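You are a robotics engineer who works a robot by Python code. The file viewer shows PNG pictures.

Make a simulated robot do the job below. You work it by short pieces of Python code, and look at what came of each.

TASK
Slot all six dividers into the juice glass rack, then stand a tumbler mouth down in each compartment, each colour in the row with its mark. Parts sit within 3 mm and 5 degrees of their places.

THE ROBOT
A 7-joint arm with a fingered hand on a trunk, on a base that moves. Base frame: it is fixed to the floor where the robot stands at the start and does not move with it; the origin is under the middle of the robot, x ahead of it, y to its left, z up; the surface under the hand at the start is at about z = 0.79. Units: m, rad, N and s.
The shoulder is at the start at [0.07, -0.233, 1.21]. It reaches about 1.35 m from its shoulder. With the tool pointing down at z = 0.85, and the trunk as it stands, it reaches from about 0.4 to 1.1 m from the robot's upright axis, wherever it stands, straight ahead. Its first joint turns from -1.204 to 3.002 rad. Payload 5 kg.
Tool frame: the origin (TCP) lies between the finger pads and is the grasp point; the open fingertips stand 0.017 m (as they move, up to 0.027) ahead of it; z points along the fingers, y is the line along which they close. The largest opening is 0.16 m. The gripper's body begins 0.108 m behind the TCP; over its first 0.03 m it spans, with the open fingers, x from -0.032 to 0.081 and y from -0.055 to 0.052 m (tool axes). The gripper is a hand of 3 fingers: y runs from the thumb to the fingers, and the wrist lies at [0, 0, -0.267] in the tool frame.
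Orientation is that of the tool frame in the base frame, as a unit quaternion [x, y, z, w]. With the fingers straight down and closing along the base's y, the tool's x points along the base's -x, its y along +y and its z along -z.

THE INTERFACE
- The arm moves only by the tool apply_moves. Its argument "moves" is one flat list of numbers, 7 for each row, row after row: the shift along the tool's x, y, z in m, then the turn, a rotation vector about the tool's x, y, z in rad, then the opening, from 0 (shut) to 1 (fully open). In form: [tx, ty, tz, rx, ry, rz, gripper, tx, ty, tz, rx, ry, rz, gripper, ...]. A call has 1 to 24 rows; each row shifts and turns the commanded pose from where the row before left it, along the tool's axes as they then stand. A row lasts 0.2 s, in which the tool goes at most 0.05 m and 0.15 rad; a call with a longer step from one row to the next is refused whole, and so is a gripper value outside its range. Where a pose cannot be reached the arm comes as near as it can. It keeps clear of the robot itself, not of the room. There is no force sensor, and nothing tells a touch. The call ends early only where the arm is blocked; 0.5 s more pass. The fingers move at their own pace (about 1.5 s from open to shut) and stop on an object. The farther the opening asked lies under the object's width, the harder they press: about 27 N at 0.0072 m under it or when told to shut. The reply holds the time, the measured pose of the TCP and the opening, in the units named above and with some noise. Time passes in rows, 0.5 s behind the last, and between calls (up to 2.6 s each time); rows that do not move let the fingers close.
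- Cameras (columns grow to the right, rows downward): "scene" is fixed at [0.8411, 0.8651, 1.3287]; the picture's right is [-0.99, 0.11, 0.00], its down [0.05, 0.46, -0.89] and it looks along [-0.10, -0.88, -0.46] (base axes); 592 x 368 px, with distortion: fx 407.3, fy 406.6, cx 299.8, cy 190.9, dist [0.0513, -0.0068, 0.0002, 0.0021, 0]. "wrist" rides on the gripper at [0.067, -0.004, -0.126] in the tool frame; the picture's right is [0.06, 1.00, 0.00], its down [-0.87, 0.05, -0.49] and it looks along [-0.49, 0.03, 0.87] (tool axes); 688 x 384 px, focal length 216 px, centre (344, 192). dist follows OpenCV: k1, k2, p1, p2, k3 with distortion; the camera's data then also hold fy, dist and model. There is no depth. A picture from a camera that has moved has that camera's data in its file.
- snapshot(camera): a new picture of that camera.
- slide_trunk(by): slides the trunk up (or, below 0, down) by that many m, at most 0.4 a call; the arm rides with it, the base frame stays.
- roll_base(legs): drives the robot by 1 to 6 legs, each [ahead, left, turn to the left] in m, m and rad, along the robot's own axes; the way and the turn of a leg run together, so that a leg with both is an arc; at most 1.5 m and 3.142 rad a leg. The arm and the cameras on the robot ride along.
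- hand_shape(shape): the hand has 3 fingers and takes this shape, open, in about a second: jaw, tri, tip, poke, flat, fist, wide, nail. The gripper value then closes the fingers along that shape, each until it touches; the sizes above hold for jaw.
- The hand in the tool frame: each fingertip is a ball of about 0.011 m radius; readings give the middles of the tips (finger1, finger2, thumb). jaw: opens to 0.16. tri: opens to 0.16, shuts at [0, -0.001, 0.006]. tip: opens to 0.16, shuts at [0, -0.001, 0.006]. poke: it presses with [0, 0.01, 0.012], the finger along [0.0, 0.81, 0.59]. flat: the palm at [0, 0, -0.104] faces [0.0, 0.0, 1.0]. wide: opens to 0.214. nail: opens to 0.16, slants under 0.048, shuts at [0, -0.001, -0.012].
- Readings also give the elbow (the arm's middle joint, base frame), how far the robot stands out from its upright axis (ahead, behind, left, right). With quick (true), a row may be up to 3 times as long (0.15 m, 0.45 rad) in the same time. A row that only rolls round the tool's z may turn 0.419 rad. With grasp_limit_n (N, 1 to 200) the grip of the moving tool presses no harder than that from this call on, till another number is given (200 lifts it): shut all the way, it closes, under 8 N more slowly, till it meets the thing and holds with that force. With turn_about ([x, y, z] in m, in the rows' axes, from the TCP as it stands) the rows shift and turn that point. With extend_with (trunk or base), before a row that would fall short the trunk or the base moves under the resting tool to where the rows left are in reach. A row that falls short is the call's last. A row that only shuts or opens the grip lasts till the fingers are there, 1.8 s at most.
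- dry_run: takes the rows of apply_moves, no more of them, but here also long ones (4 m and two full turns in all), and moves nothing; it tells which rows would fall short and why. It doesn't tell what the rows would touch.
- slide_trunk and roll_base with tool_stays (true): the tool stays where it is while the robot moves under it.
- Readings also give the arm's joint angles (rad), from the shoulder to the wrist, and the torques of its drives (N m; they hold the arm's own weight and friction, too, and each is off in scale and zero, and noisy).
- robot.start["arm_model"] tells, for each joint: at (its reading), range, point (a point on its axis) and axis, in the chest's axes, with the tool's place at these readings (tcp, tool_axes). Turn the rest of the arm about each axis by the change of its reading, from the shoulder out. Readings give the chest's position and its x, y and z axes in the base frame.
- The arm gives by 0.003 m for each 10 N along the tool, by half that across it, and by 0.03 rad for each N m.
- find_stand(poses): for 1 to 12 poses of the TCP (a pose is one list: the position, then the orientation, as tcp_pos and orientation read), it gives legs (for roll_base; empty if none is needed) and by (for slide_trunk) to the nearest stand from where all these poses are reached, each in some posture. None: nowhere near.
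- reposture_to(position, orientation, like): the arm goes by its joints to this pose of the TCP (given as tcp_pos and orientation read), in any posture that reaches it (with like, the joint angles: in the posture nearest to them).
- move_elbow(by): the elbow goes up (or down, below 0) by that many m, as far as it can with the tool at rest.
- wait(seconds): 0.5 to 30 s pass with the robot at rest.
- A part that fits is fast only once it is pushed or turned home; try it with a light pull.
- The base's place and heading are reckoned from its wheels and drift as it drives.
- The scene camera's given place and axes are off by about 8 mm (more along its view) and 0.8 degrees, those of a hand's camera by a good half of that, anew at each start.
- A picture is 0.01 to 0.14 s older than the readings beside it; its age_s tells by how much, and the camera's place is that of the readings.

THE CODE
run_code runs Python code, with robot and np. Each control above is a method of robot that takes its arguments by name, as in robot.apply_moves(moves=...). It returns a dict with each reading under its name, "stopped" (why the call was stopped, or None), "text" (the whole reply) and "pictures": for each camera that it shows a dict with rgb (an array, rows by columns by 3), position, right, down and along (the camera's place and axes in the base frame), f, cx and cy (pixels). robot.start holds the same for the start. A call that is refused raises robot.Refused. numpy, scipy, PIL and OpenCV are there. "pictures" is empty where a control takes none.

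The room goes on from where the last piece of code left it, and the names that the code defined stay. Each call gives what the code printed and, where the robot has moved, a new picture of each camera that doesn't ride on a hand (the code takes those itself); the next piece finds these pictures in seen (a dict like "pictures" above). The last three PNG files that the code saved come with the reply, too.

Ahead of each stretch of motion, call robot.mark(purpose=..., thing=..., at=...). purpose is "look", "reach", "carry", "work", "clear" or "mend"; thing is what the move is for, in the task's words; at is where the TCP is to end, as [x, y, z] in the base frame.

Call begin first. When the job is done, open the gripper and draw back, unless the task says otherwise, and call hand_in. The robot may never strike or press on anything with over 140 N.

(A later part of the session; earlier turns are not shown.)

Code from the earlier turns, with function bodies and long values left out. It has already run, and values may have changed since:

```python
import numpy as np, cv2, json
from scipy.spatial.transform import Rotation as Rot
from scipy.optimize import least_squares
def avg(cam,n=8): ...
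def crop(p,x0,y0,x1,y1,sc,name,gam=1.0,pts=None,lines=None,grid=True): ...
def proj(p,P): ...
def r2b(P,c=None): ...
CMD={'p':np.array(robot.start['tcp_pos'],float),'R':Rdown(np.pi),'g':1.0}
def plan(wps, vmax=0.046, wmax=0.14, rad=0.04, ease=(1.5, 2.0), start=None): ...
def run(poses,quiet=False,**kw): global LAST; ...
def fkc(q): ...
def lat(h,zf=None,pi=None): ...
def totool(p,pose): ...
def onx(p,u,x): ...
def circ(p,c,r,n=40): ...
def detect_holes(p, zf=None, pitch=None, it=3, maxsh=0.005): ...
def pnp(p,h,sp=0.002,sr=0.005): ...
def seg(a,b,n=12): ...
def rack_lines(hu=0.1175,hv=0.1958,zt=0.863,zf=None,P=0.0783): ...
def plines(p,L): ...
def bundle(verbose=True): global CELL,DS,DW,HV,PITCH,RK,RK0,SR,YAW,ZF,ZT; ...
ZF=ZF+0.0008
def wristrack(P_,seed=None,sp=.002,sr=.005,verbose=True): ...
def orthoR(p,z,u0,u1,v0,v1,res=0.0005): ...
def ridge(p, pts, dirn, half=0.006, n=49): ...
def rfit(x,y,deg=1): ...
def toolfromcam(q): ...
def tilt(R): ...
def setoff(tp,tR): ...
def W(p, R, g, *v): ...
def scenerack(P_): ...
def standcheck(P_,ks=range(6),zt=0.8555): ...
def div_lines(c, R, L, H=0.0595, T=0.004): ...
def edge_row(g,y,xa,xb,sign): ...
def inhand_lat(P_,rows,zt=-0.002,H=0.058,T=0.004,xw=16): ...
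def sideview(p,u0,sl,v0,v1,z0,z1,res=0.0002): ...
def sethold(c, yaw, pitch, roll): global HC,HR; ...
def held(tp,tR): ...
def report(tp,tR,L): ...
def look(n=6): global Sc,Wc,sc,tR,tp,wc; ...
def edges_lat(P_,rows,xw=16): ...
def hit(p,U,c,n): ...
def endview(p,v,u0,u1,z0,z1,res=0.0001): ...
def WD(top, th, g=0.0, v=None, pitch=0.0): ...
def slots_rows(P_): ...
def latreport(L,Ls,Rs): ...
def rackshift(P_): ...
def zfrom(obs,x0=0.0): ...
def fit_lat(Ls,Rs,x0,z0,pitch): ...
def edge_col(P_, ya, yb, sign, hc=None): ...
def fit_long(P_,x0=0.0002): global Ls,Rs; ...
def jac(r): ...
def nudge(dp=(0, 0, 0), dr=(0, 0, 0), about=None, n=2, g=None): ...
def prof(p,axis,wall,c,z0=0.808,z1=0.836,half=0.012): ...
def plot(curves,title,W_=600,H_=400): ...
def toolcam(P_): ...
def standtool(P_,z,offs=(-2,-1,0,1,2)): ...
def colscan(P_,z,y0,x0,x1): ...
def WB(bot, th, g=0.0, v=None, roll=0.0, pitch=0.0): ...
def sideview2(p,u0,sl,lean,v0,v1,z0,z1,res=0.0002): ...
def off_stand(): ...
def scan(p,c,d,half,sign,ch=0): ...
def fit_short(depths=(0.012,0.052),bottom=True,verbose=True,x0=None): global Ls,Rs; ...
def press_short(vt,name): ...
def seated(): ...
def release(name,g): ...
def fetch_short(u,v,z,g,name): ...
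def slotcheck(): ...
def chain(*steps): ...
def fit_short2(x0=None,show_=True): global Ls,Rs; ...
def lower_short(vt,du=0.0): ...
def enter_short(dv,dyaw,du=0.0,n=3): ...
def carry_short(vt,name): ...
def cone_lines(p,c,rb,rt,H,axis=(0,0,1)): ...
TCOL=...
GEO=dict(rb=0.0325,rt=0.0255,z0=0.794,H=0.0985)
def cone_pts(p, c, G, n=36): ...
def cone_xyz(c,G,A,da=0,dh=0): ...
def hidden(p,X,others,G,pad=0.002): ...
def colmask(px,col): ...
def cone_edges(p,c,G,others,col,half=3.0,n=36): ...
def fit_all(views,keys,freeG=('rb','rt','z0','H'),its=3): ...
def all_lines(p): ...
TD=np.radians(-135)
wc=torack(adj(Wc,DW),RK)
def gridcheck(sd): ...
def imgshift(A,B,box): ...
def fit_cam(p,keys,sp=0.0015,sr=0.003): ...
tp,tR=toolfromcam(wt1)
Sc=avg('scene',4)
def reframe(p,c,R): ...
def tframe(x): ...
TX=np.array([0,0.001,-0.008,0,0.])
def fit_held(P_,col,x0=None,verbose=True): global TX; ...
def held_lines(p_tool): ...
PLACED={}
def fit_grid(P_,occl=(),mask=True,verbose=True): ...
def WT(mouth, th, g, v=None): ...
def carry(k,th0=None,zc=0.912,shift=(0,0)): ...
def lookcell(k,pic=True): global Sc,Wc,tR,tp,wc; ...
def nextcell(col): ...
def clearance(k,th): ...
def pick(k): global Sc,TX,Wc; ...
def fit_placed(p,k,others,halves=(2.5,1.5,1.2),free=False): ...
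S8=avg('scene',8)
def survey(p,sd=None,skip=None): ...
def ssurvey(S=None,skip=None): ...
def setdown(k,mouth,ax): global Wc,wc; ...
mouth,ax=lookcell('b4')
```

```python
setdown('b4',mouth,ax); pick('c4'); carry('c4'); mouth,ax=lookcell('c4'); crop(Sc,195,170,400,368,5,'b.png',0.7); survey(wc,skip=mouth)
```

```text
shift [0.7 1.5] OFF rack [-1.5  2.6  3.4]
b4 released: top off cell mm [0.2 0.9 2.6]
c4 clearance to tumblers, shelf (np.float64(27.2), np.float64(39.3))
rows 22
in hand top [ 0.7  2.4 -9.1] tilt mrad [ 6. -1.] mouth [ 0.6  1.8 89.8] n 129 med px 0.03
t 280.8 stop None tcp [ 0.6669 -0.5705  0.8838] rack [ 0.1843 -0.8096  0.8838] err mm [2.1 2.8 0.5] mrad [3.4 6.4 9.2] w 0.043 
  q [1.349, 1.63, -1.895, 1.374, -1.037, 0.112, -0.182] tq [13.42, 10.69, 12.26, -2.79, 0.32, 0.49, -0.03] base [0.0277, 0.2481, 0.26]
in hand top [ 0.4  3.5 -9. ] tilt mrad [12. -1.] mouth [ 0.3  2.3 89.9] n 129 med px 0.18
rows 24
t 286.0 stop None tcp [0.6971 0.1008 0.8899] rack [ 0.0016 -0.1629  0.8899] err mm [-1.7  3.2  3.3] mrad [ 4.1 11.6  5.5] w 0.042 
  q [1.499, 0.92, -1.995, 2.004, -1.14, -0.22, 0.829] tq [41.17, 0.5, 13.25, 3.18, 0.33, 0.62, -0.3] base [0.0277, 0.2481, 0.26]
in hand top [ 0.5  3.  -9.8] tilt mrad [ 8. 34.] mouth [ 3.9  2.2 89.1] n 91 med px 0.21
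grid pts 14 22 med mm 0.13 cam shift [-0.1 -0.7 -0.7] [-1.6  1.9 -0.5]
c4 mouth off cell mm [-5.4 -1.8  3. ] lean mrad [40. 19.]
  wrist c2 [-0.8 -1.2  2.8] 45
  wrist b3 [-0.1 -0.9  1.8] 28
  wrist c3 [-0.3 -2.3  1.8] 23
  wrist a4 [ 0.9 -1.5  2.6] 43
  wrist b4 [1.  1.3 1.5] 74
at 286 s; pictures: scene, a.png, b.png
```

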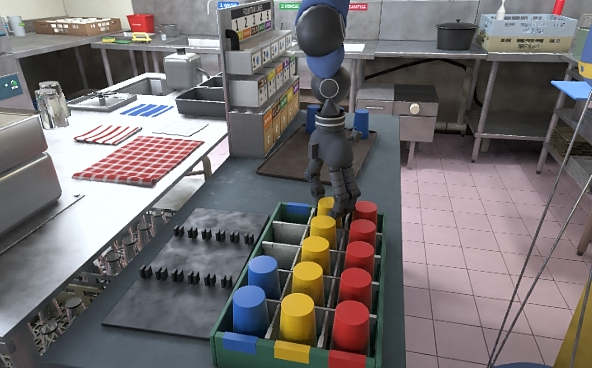

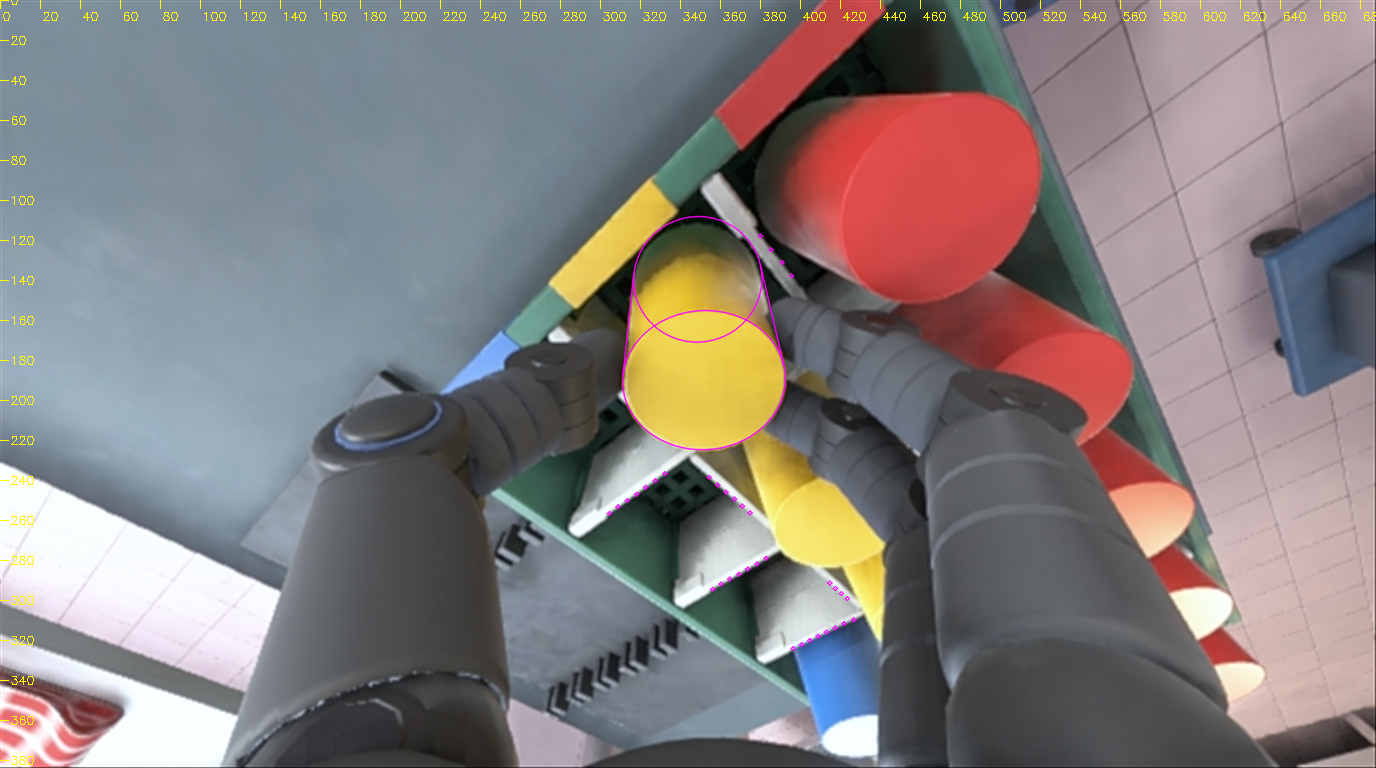

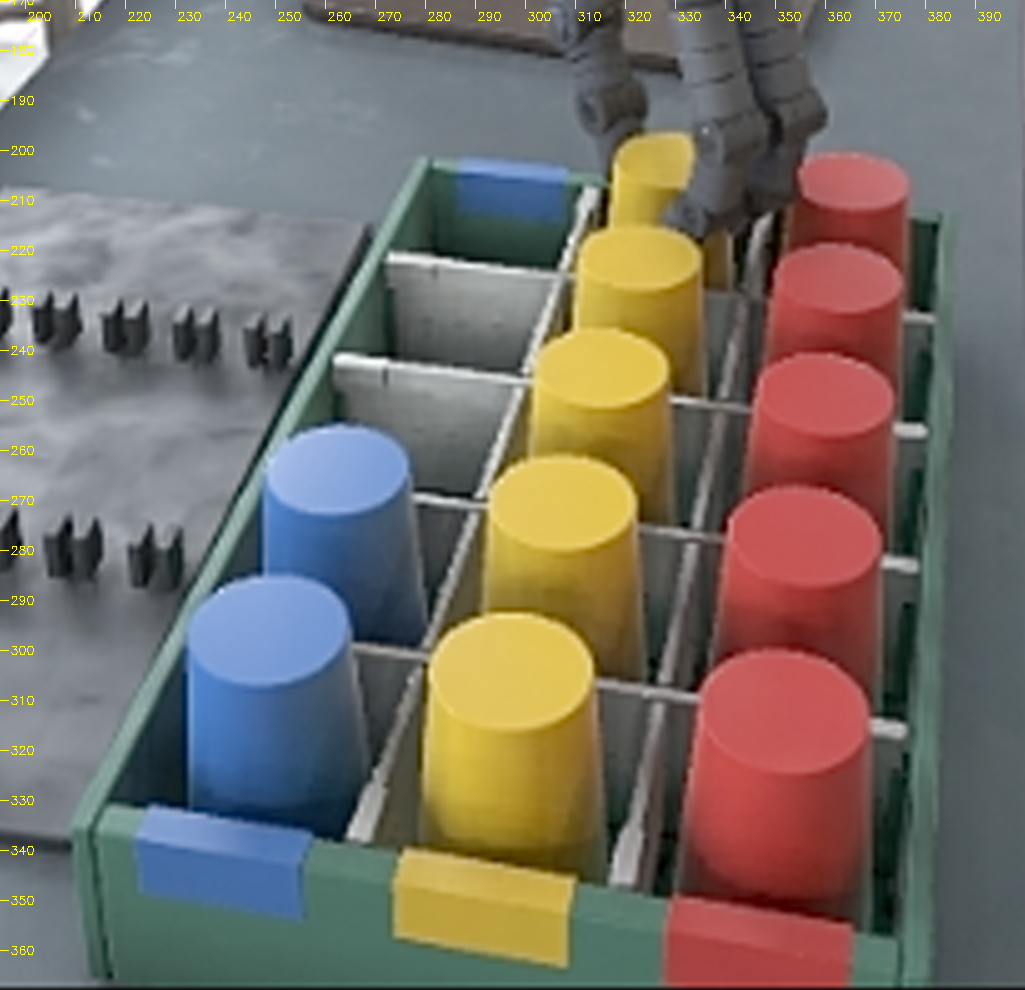

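```python
TX[4]=0.012; c_,R_=tframe(TX); mouth=tp+tR@c_; ax=tR@R_[:,2]; print((mouth-np.r_[nextcell('y'),ZF])*1e3,ax)
setdown('c4',mouth,ax); pick('a5'); carry('a5'); mouth,ax=lookcell('a5'); crop(Sc,195,170,400,368,5,'b.png',0.7); survey(wc,skip=mouth)
```

```text
[-3.9385 -0.2903  2.9507] [0.0243 0.0035 0.9997]
shift [1.9 0.1] OFF rack [-3.2  3.4  1.5]
c4 released: top off cell mm [1.1 0.  2.1]
a5 clearance to tumblers, shelf (np.float64(24.8), np.float64(226.9))
rows 23
in hand top [ 3.   5.  -6.5] tilt mrad [12.  4.] mouth [ 3.4  3.9 92.4] n 124 med px 0.19
t 294.6 stop None tcp [ 0.4577 -0.5766  0.8874] rack [-0.0124 -0.8813  0.8874] err mm [4.8 1.6 3.7] mrad [8.3 8.1 5. ] w 0.042 
  q [1.6, 2.012, -2.075, 1.676, -1.103, -0.059, -0.56] tq [-5.07, -3.49, 13.57, 0.12, 0.05, 0.44, -0.2] base [0.0276, 0.2481, 0.26]
in hand top [ 2.9  3.1 -6.5] tilt mrad [25.  0.] mouth [ 2.9  0.6 92.4] n 125 med px 0.19
rows 28
t 301.9 stop None tcp [0.8276 0.2304 0.8915] rack [0.0846 0.0012 0.8915] err mm [-0.6  4.7  2. ] mrad [0.5 4.4 9.4] w 0.0406 
  q [1.497, 0.641, -1.95, 1.635, -1.136, -0.068, 0.771] tq [50.48, -0.74, 14.87, -0.18, 0.19, 0.21, -0.26] base [0.0276, 0.2481, 0.26]
in hand top [ 3.   2.9 -6.5] tilt mrad [18. -6.] mouth [ 2.5  1.2 92.4] n 105 med px 0.19
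grid pts 15 22 med mm 0.09 cam shift [-0.  -0.3  0.2] [0.1 0.5 0.7]
a5 mouth off cell mm [-1.8  2.7  2.7] lean mrad [  7. -10.]
  wrist a1 [1.6 2.1 0.7] 22
  wrist b1 [ 2.1 -1.8  3. ] 43
  wrist c1 [1.9 0.  1.9] 78
  wrist a2 [-1.6  2.4 -0.3] 40
  wrist a3 [ 1.5 -0.6  2.4] 47
  wrist c3 [ 0.4 -1.8  2.1] 41
at 302 s; pictures: scene, a.png, b.png
```

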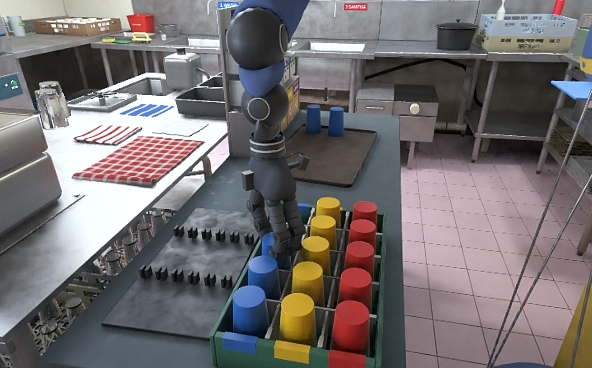

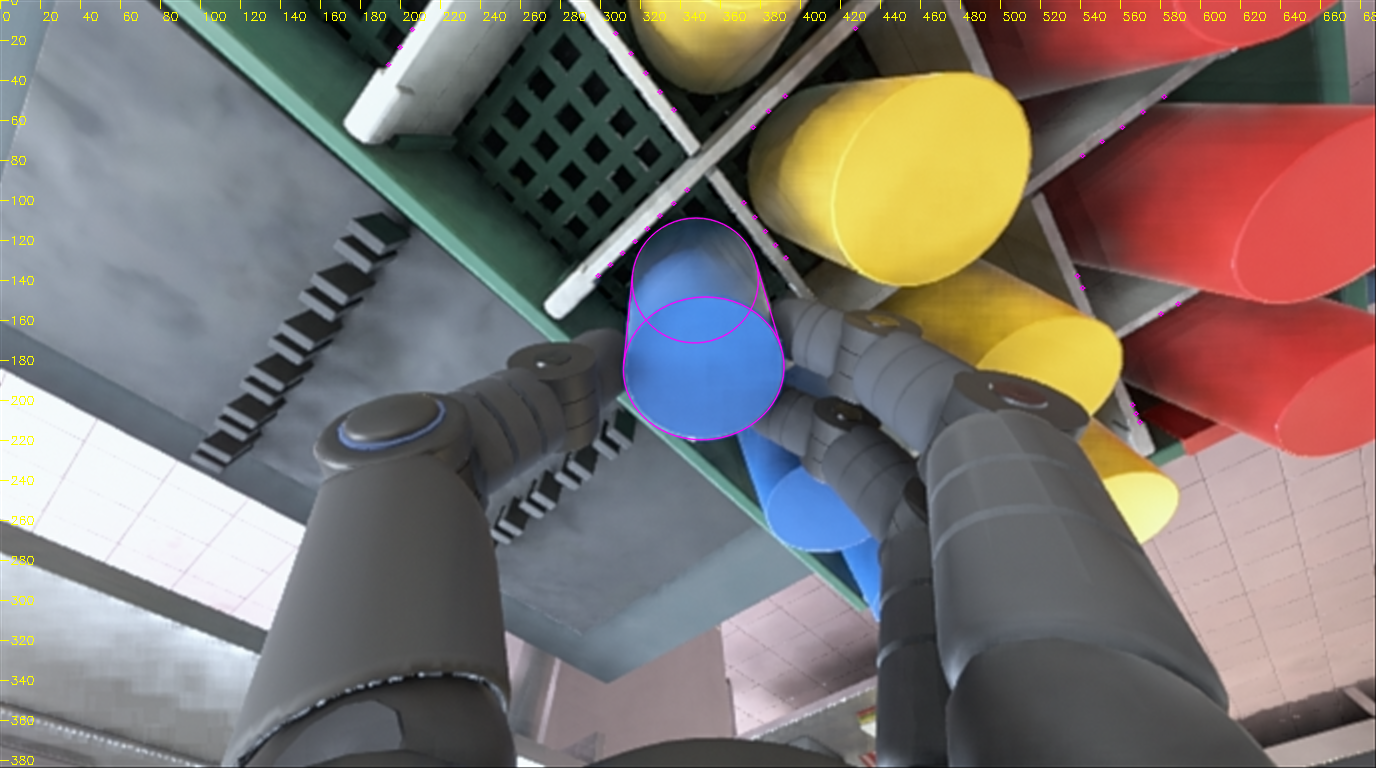

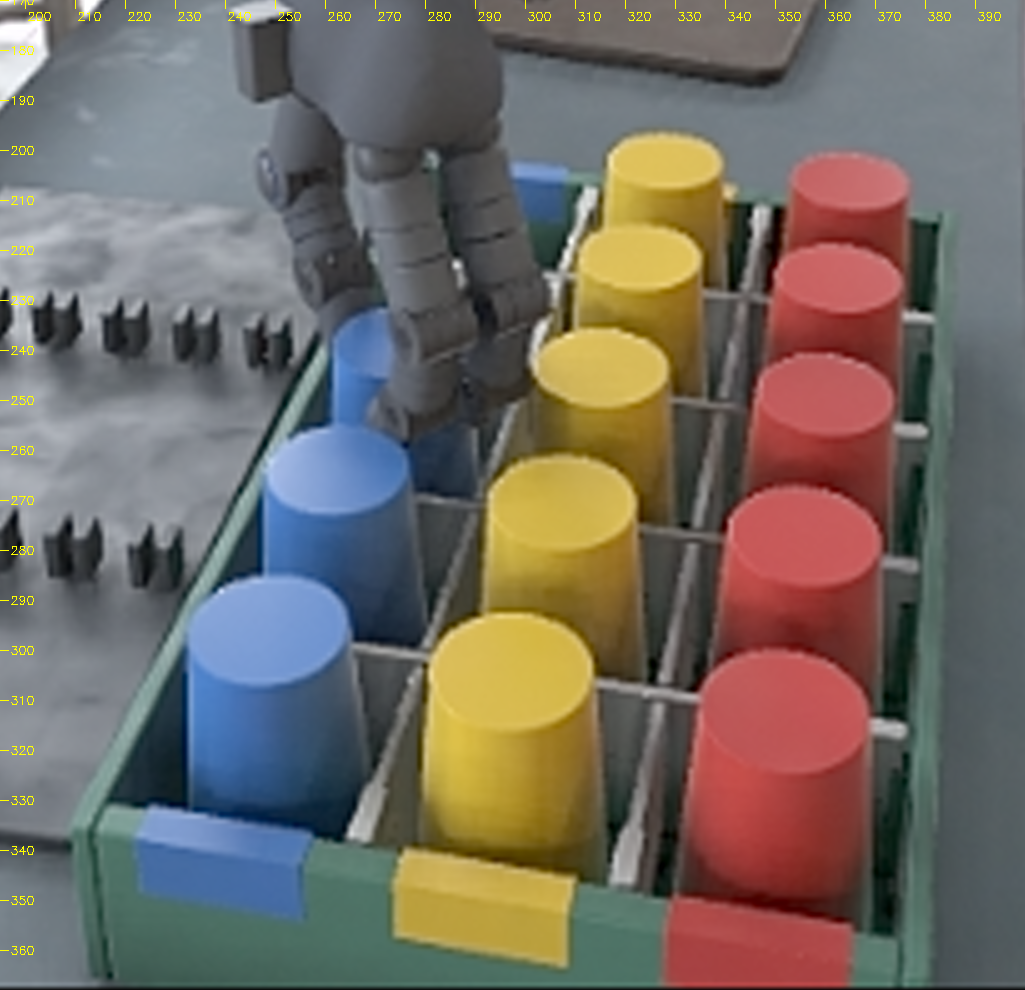

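```python
setdown('a5',mouth+[0,-0.0004,0],ax); pick('b5'); carry('b5'); mouth,ax=lookcell('b5'); crop(Sc,195,170,400,368,5,'b.png',0.7); survey(wc,skip=mouth)
```

```text
shift [ 0.6 -1.9] OFF rack [-3.   5.1  1.5]
a5 released: top off cell mm [-0.9 -0.2  1.7]
b5 clearance to tumblers, shelf (np.float64(21.8), np.float64(132.8))
rows 26
in hand top [ 0.7  2.8 -8.2] tilt mrad [10. -3.] mouth [ 0.4  1.9 90.7] n 127 med px 0.18
t 311.2 stop None tcp [ 0.5421 -0.6154  0.8854] rack [ 0.08   -0.8915  0.8854] err mm [4.8 2.6 2.3] mrad [ 7.9 10.1  9.3] w 0.043 
  q [1.648, 1.855, -2.122, 1.468, -1.1, 0.024, -0.593] tq [0.69, -5.87, 14.05, -2.53, 0.03, 0.41, -0.13] base [0.0276, 0.2481, 0.26]
in hand top [ 0.9  3.1 -8.3] tilt mrad [17. -2.] mouth [ 0.7  1.4 90.6] n 126 med px 0.19
rows 27
t 318.4 stop None tcp [0.8015 0.1534 0.8894] rack [ 0.0841 -0.0801  0.8894] err mm [0.2 5.4 1.3] mrad [5.7 9.5 7.4] w 0.0422 
  q [1.515, 0.775, -1.981, 1.745, -1.124, -0.096, 0.737] tq [47.6, -0.42, 12.72, -0.49, 0.18, 0.34, -0.26] base [0.0276, 0.2481, 0.26]
in hand top [ 0.9  2.7 -8.3] tilt mrad [21. -8.] mouth [ 0.1  0.6 90.6] n 102 med px 0.22
grid pts 18 24 med mm 0.09 cam shift [ 0.4 -1.2  0.8] [ 0.5 -0.2 -0.2]
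b5 mouth off cell mm [0.5 1.2 1.8] lean mrad [ 4. -4.]
  wrist b1 [0.7 1.  0.7] 29
  wrist c1 [ 2.4 -1.2  2.7] 45
  wrist c2 [0.  0.6 2. ] 76
  wrist a3 [ 1.7 -1.8  2.2] 37
  wrist b3 [ 0.7 -1.7  2.4] 40
  wrist a5 [-1.4 -1.2  2.3] 40
at 318 s; pictures: scene, a.png, b.png
```

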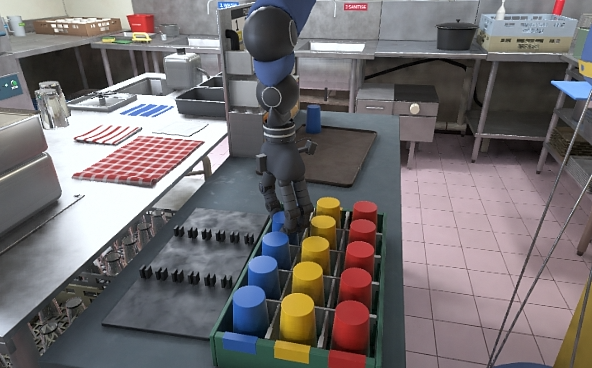

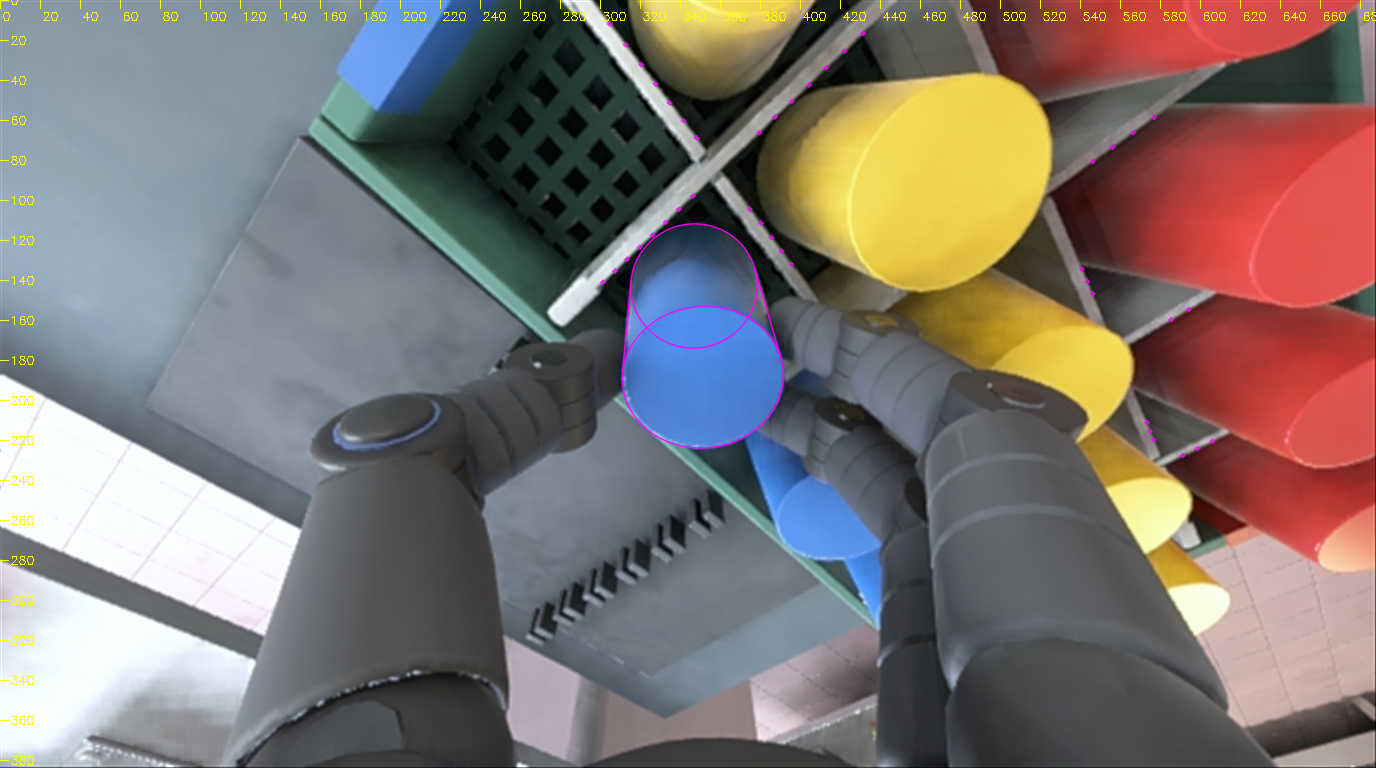

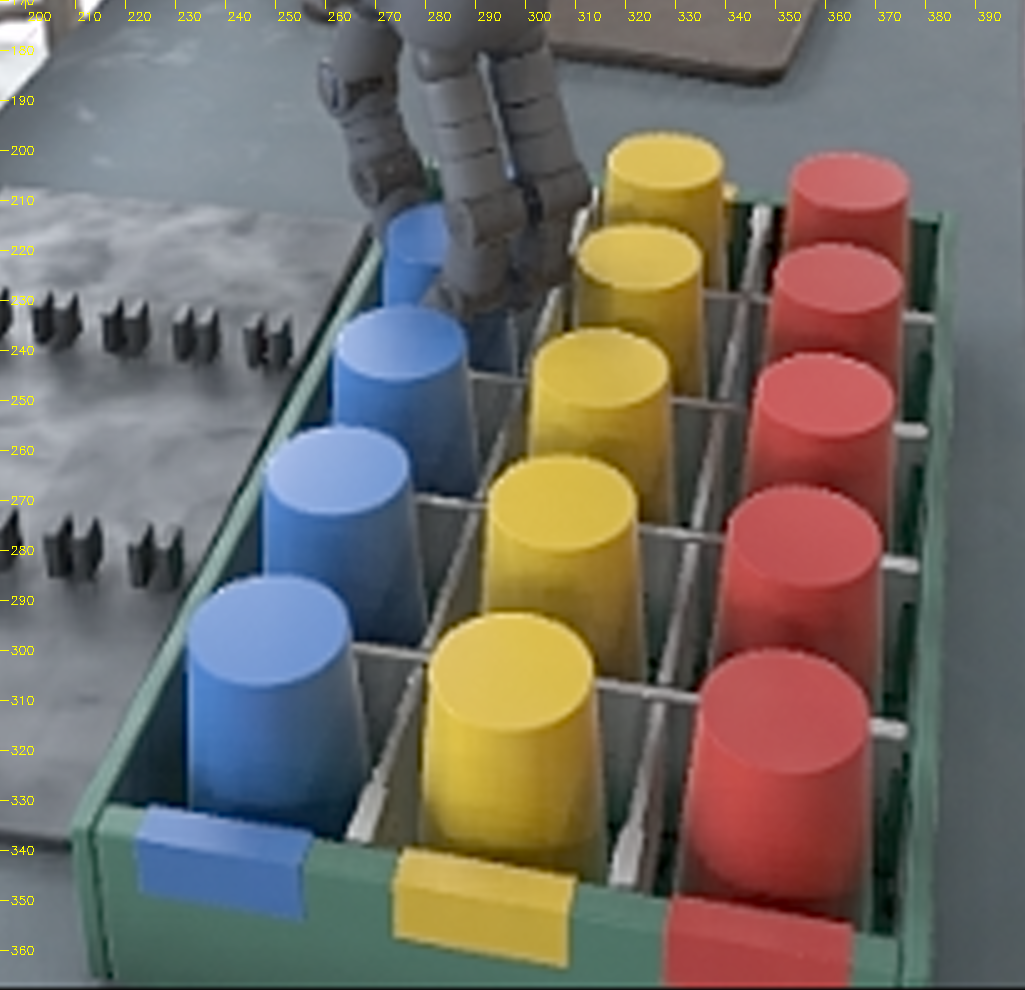

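```python
setdown('b5',mouth+[-0.0004,-0.0004,0],ax); pick('c5'); carry('c5'); mouth,ax=lookcell('c5'); crop(Sc,195,170,400,368,5,'b.png',0.7); survey(wc,skip=mouth)
```

```text
shift [-1.2 -0.6] OFF rack [-1.6  5.   0.3]
b5 released: top off cell mm [-0.6 -0.1  1.9]
c5 clearance to tumblers, shelf (1000.0, np.float64(53.0))
rows 25
in hand top [ 0.5  0.7 -9. ] tilt mrad [10. -2.] mouth [ 0.3 -0.3 89.9] n 125 med px 0.17
t 326.8 stop None tcp [ 0.6247 -0.6578  0.8833] rack [ 0.1717 -0.9057  0.8833] err mm [5.3 3.1 0.1] mrad [ 8.9 11.  11.2] w 0.0429 
  q [1.367, 1.663, -1.962, 1.232, -1.016, 0.204, -0.332] tq [9.46, 10.59, 11.02, -5.18, 0.37, 0.36, -0.14] base [0.0277, 0.2481, 0.26]
in hand top [ 1.4  3.8 -9.5] tilt mrad [13. -5.] mouth [ 0.9  2.5 89.5] n 128 med px 0.17
rows 25
t 332.7 stop None tcp [0.7751 0.0777 0.8915] rack [ 0.0829 -0.1603  0.8915] err mm [-1.2  6.8  3.9] mrad [ 7.8 12.1  7.4] w 0.0431 
  q [1.484, 0.927, -1.932, 1.829, -1.159, -0.138, 0.663] tq [40.22, 2.11, 12.41, 0.77, 0.35, 0.39, -0.16] base [0.0277, 0.2481, 0.26]
in hand top [ 1.4  3.7 -9.8] tilt mrad [10. -1.] mouth [ 1.3  2.7 89.1] n 92 med px 0.19
grid pts 11 9 med mm 0.11 cam shift [ 1.1 -0.9  0.4] [ 0.  -0.3  0.2]
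c5 mouth off cell mm [-2.2  1.5  5.3] lean mrad [20. -4.]
  wrist b1 [ 1.1 -0.9  1.4] 21
  wrist c1 [1.7 0.5 1.1] 31
  wrist c2 [ 0.6 -0.5  2.6] 43
  wrist a3 [ 0.1 -0.2  1.7] 36
  wrist b3 [ 1.5 -3.9  3. ] 38
  wrist a4 [ 1.5 -0.8  1.9] 47
  wrist b4 [3.5 0.2 3.9] 23
  wrist c4 [1.4 0.7 1.6] 73
  wrist b5 [-1.8 -2.   3.1] 39
at 333 s; pictures: scene, a.png, b.png
```

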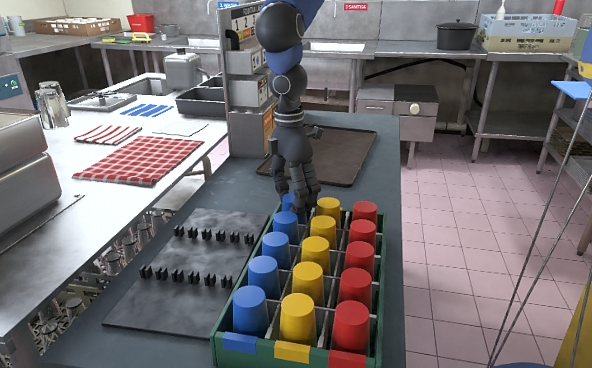

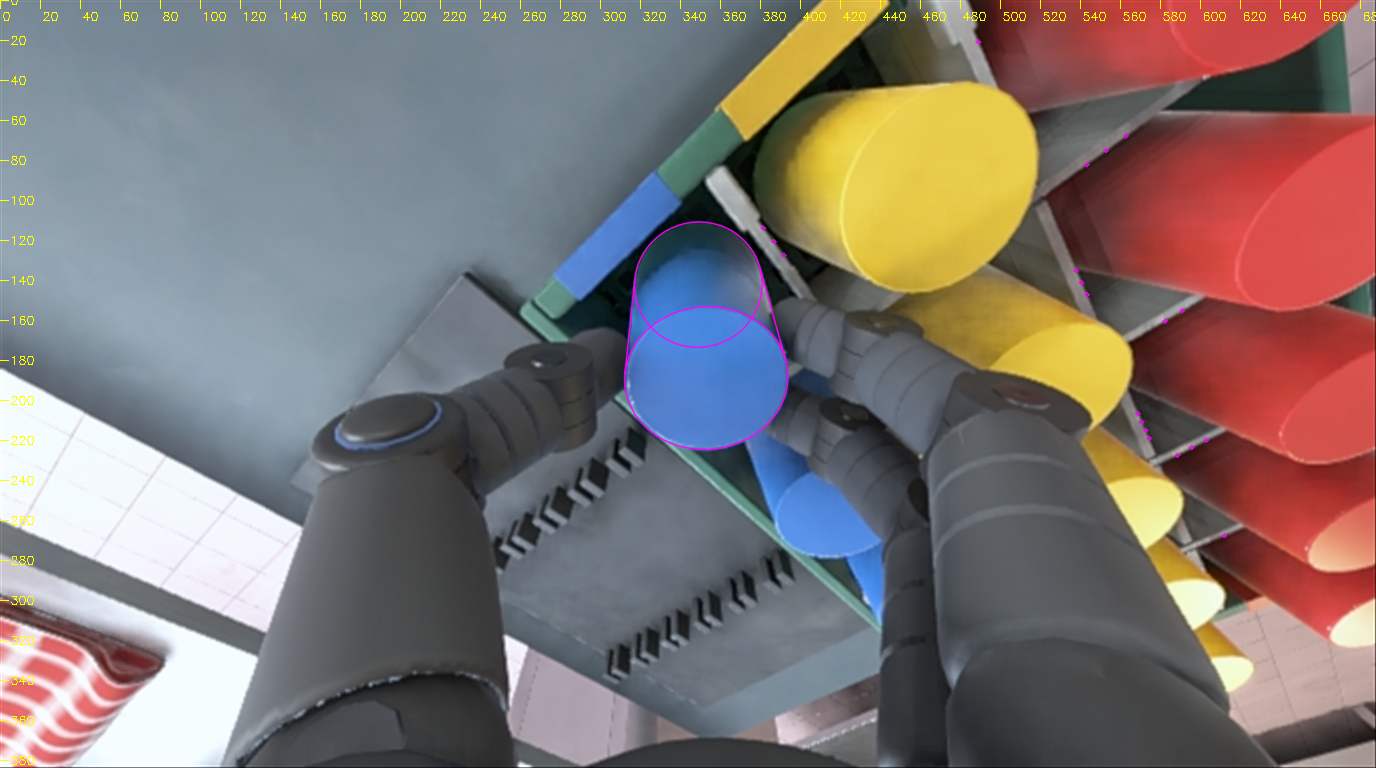

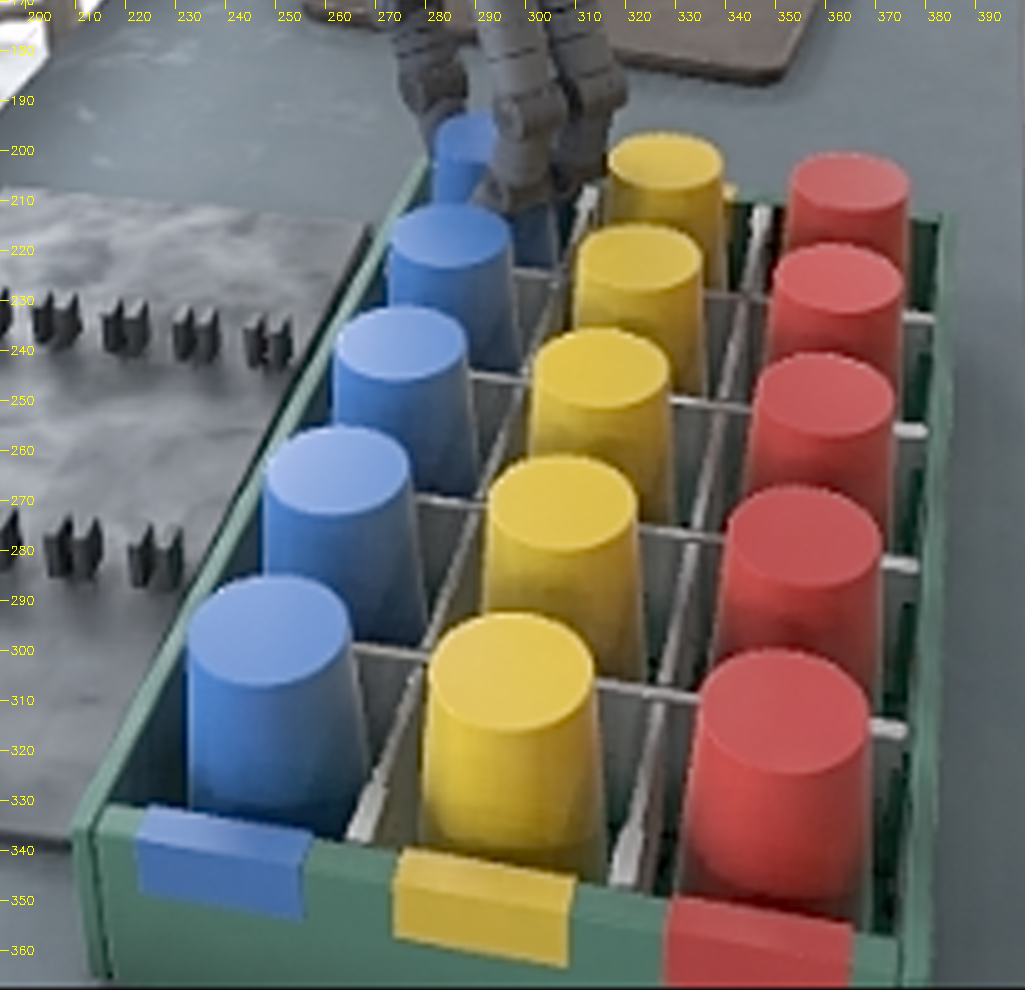

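```python
setdown('c5',mouth+[0,-0.0002,0],ax)
end=[-0.07,-0.17,1.08]
robot.mark(purpose='clear',thing='juice glass rack',at=[float(v) for v in r2b(end)[0]])
up=(CMD['p']+[0,0,0.075],CMD['R'],0.39,0.03)
ps=plan([up,W(end,TD,1.0,0.04)],rad=[0.025],ease=(1.5,2.2)); print(len(ps)); run(ps)
Wf=avg('wrist',6); Sf=avg('scene',8); crop(Wf,0,0,688,384,2,'a.png',0.9); crop(Sf,195,170,400,368,5,'b.png',0.7)
ssurvey(Sf)
```

```text
shift [ 0.4 -1.1] OFF rack [-2.4  5.6  2.8]
c5 released: top off cell mm [-0.3 -0.4  1.8]
10
t 337.2 stop None tcp [0.628  0.1148 1.0848] rack [-0.0684 -0.1714  1.0848] err mm [0.4 3.  6.1] mrad [ 5.5 11.6  7.4] w 0.1586 
  q [1.864, 0.944, -2.025, 2.327, -1.297, -0.016, 1.126] tq [35.03, -9.11, 10.89, -0.89, 0.37, 0.62, -0.38] base [0.0276, 0.2481, 0.26]
  scene a1 [ 1.9 -0.3] 77
  scene b1 [ 1.7 -1.4] 79
  scene c1 [ 2.2 -1.2] 78
  scene a2 [-0.1 -1.2] 78
  scene b2 [-0.9 -2.4] 76
  scene c2 [ 0.2 -0.7] 79
  scene a3 [ 0.7 -1.1] 75
  scene b3 [ 0.1 -2. ] 79
  scene c3 [ 0.8 -2.5] 68
  scene a4 [ 0.8 -1.8] 78
  scene b4 [ 1.5 -0.4] 78
  scene c4 [ 1.7 -0.9] 77
  scene a5 [-0.8 -1.7] 75
  scene b5 [-0.7 -1.4] 73
  scene c5 [-0.  -2.2] 78
at 337 s; pictures: scene, a.png, b.png
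```

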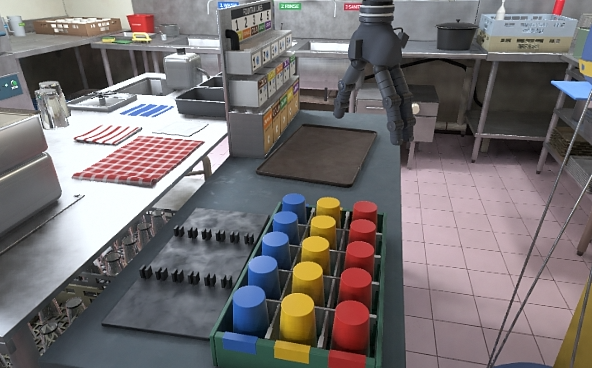

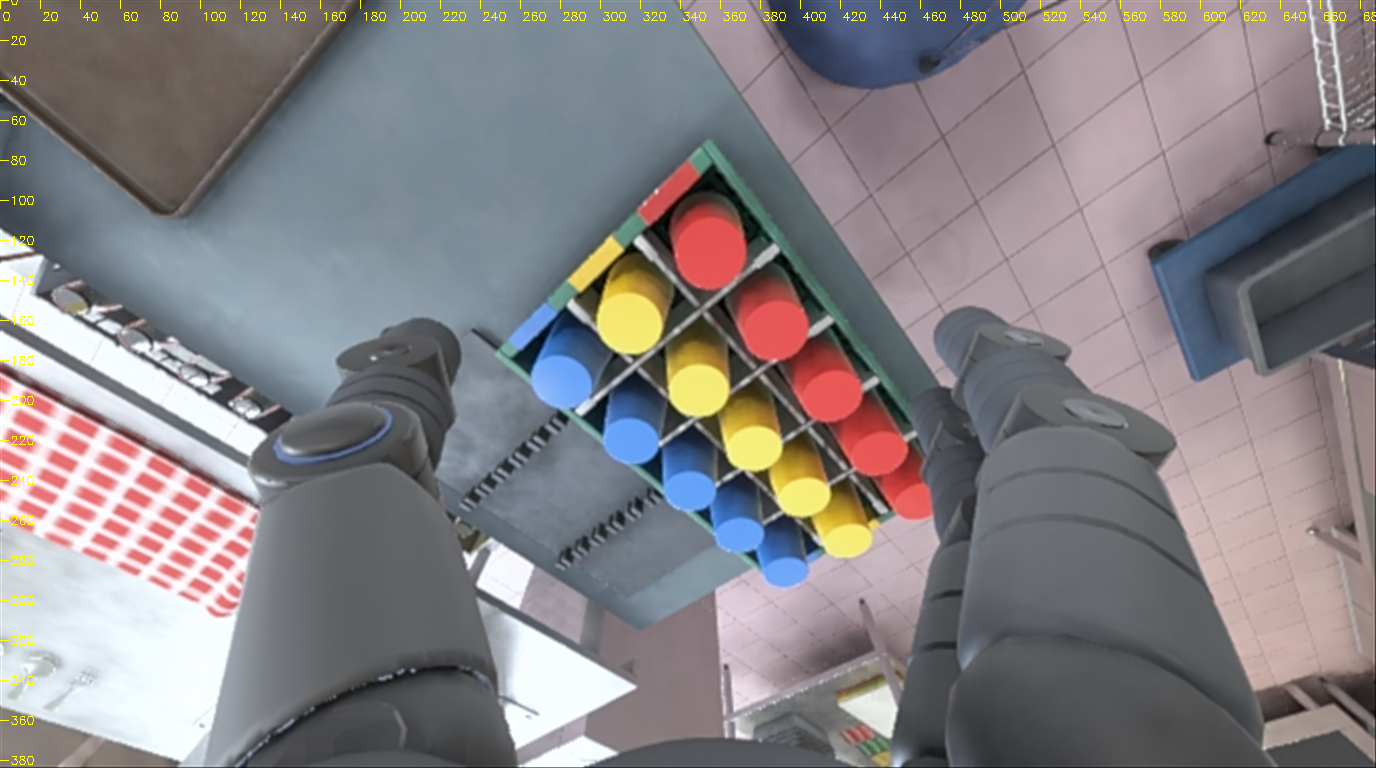

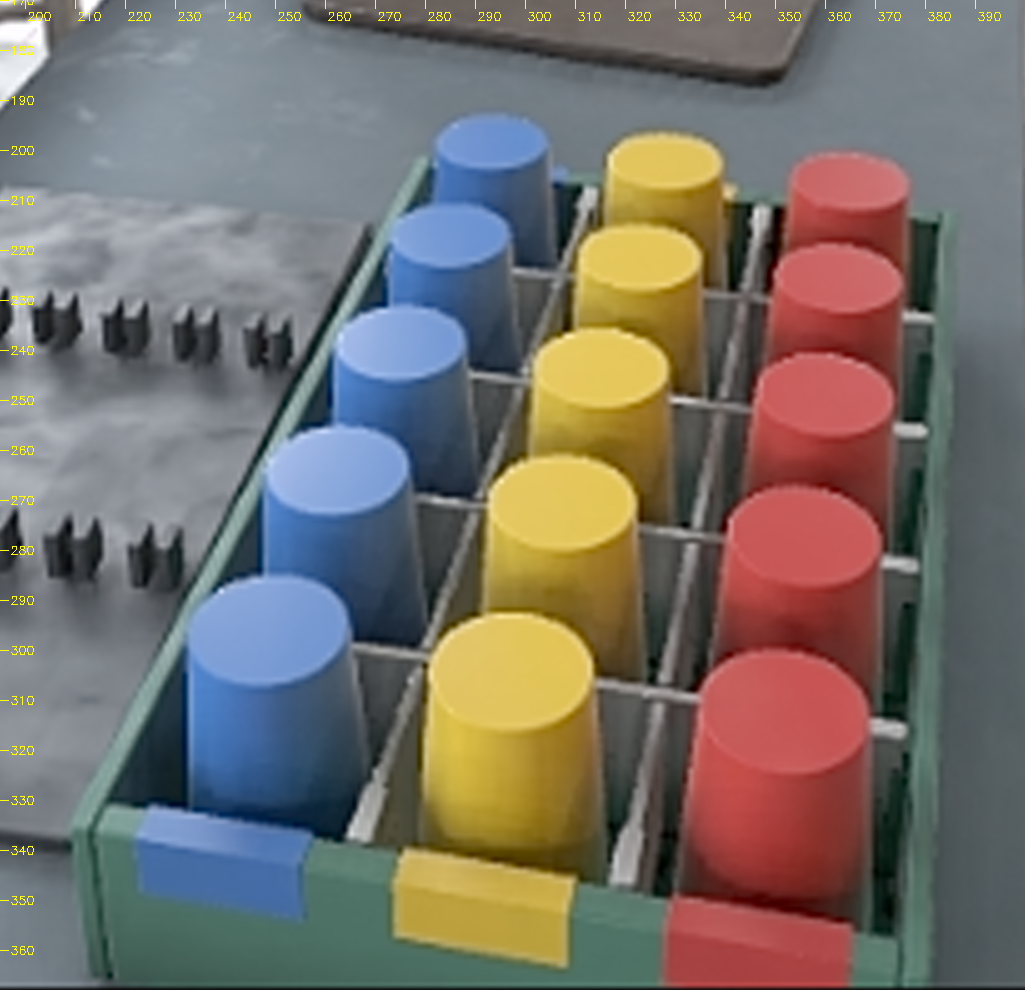

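```python
sd=scenerack(Sf)
# tilt and place of each tumbler from the scene and the last wrist picture together
wf,O=fit_grid(Wf,[np.r_[c,ZF] for c in PLACED.values()],mask=False)
for k in PLACED:
    c0=np.r_[PLACED[k],ZF]; oth=[np.r_[PLACED[j],ZF] for j in PLACED if j!=k]; x=np.array([0,0,0.001,0,0.])
    def fr(p,y): return reframe(p,c0+y[:3],Rot.from_rotvec([y[3],y[4],0]).as_matrix())
    for half in (2.0,1.3):
        D=[]
        for p in (sd,wf):
            A,q,nn=cone_edges(p,c0+x[:3],GEO,oth,TCOL[k],half=half,n=72); keep=A[:,1]>0.4; D.append((p,A[keep],q[keep],nn[keep]))
        f=least_squares(lambda y:np.concatenate([((proj(fr(p,y),cone_xyz(np.zeros(3),GEO,A))-q)*nn).sum(1)/0.3 for p,A,q,nn in D]+[y/[.01,.01,.01,.1,.1]]),x,loss='cauchy',f_scale=1.5,x_scale=.001); x=f.x
    top=x[:3]+Rot.from_rotvec([x[3],x[4],0]).apply([0,0,GEO['H']])-[0,0,GEO['H']]
    print(k,TCOL[k],PLACED[k].round(2),'top off mm',(top*1e3).round(1),'tilt deg',round(np.degrees(np.hypot(x[3],x[4])),1))
# rack corners and divider ends: shift since three tumblers stood
import cv2
g0=S8['rgb'].astype(np.float32).mean(2); g1=Sf['rgb'].astype(np.float32).mean(2)
for name,(x0,y0,x1,y1) in dict(front_left=(205,325,228,366),long_end=(260,324,276,346),div1=(231,290,236,300),left_wall=(225,255,246,284),stand=(135,220,255,290)).items():
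    a,b=g0[y0:y1,x0:x1],g1[y0:y1,x0:x1]; gy,gx=np.gradient((a+b)/2); s=np.linalg.lstsq(np.c_[gx.ravel(),gy.ravel(),np.ones(a.size),a.ravel()],(a-b).ravel(),rcond=None)[0]; print(name,'shift px',s[:2].round(2))
crop(Wf,235,55,480,305,5,'a.png',0.8)
```

```text
grid pts 31 35 med mm 0.22 cam shift [ 0.5 -0.8  0.4] [ 0.6 -0.1 -0.6]
a1 y [0.   0.16] top off mm [1.5 0.6 0.8] tilt deg 1.0
b1 y [0.   0.08] top off mm [ 1.3 -0.4  0.8] tilt deg 0.5
c1 y [0. 0.] top off mm [1.8 0.  0.9] tilt deg 0.4
a2 r [-0.08  0.16] top off mm [-0.3 -0.7  0.6] tilt deg 0.9
b2 b [0.08 0.16] top off mm [-1.4 -1.9  0.4] tilt deg 0.6
c2 y [ 0.   -0.08] top off mm [-0.2  0.7  1. ] tilt deg 0.7
a3 r [-0.08  0.08] top off mm [0.4 0.3 1.2] tilt deg 0.9
b3 r [-0.08  0.  ] top off mm [-0.3 -0.4  1.2] tilt deg 0.7
c3 b [0.08 0.08] top off mm [ 0.4 -1.2  1. ] tilt deg 1.3
a4 r [-0.08 -0.08] top off mm [ 0.4 -0.1  1.2] tilt deg 0.6
b4 r [-0.08 -0.16] top off mm [0.8 1.4 1.2] tilt deg 0.6
c4 y [ 0.   -0.16] top off mm [1.1 0.4 0.9] tilt deg 0.2
a5 b [0.08 0.  ] top off mm [-1.2 -0.4  1. ] tilt deg 1.1
b5 b [ 0.08 -0.08] top off mm [-1.1 -0.1  0.8] tilt deg 1.0
c5 b [ 0.08 -0.16] top off mm [-0.8 -0.6  0.9] tilt deg 0.6
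front_left shift px [-0.06  0.07]
long_end shift px [-0.09  0.26]
div1 shift px [0.14 0.47]
left_wall shift px [-0.07  0.07]
stand shift px [-0.01 -0.02]
at 337 s; pictures: a.png
```

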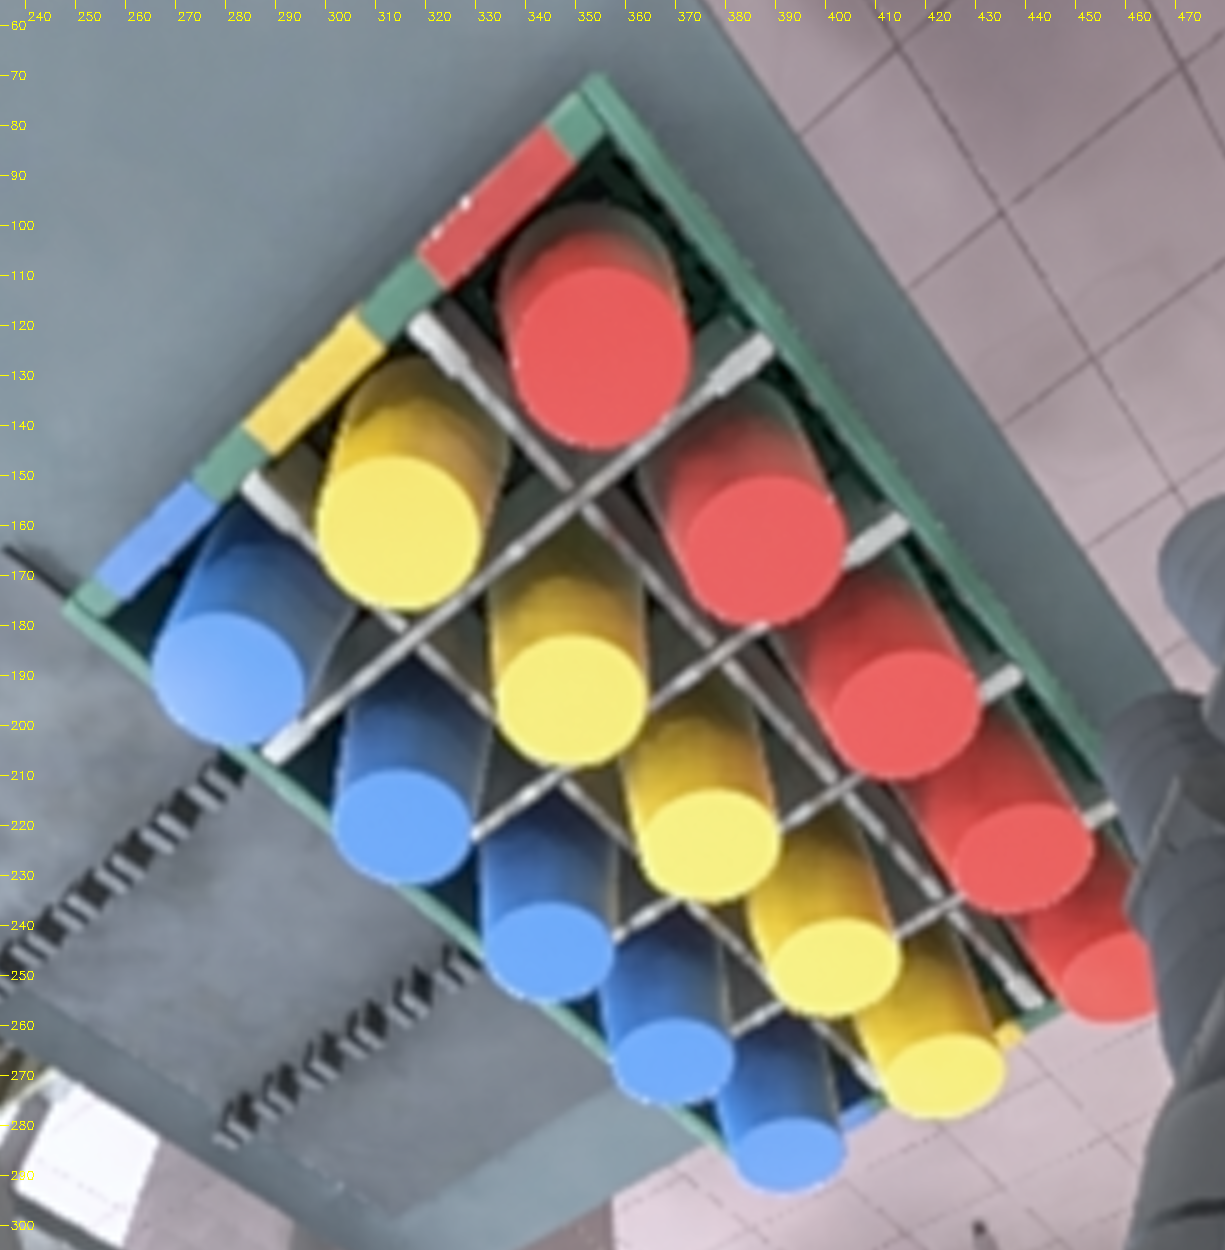

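Request:
hand_in()

```text
Handed in.
```

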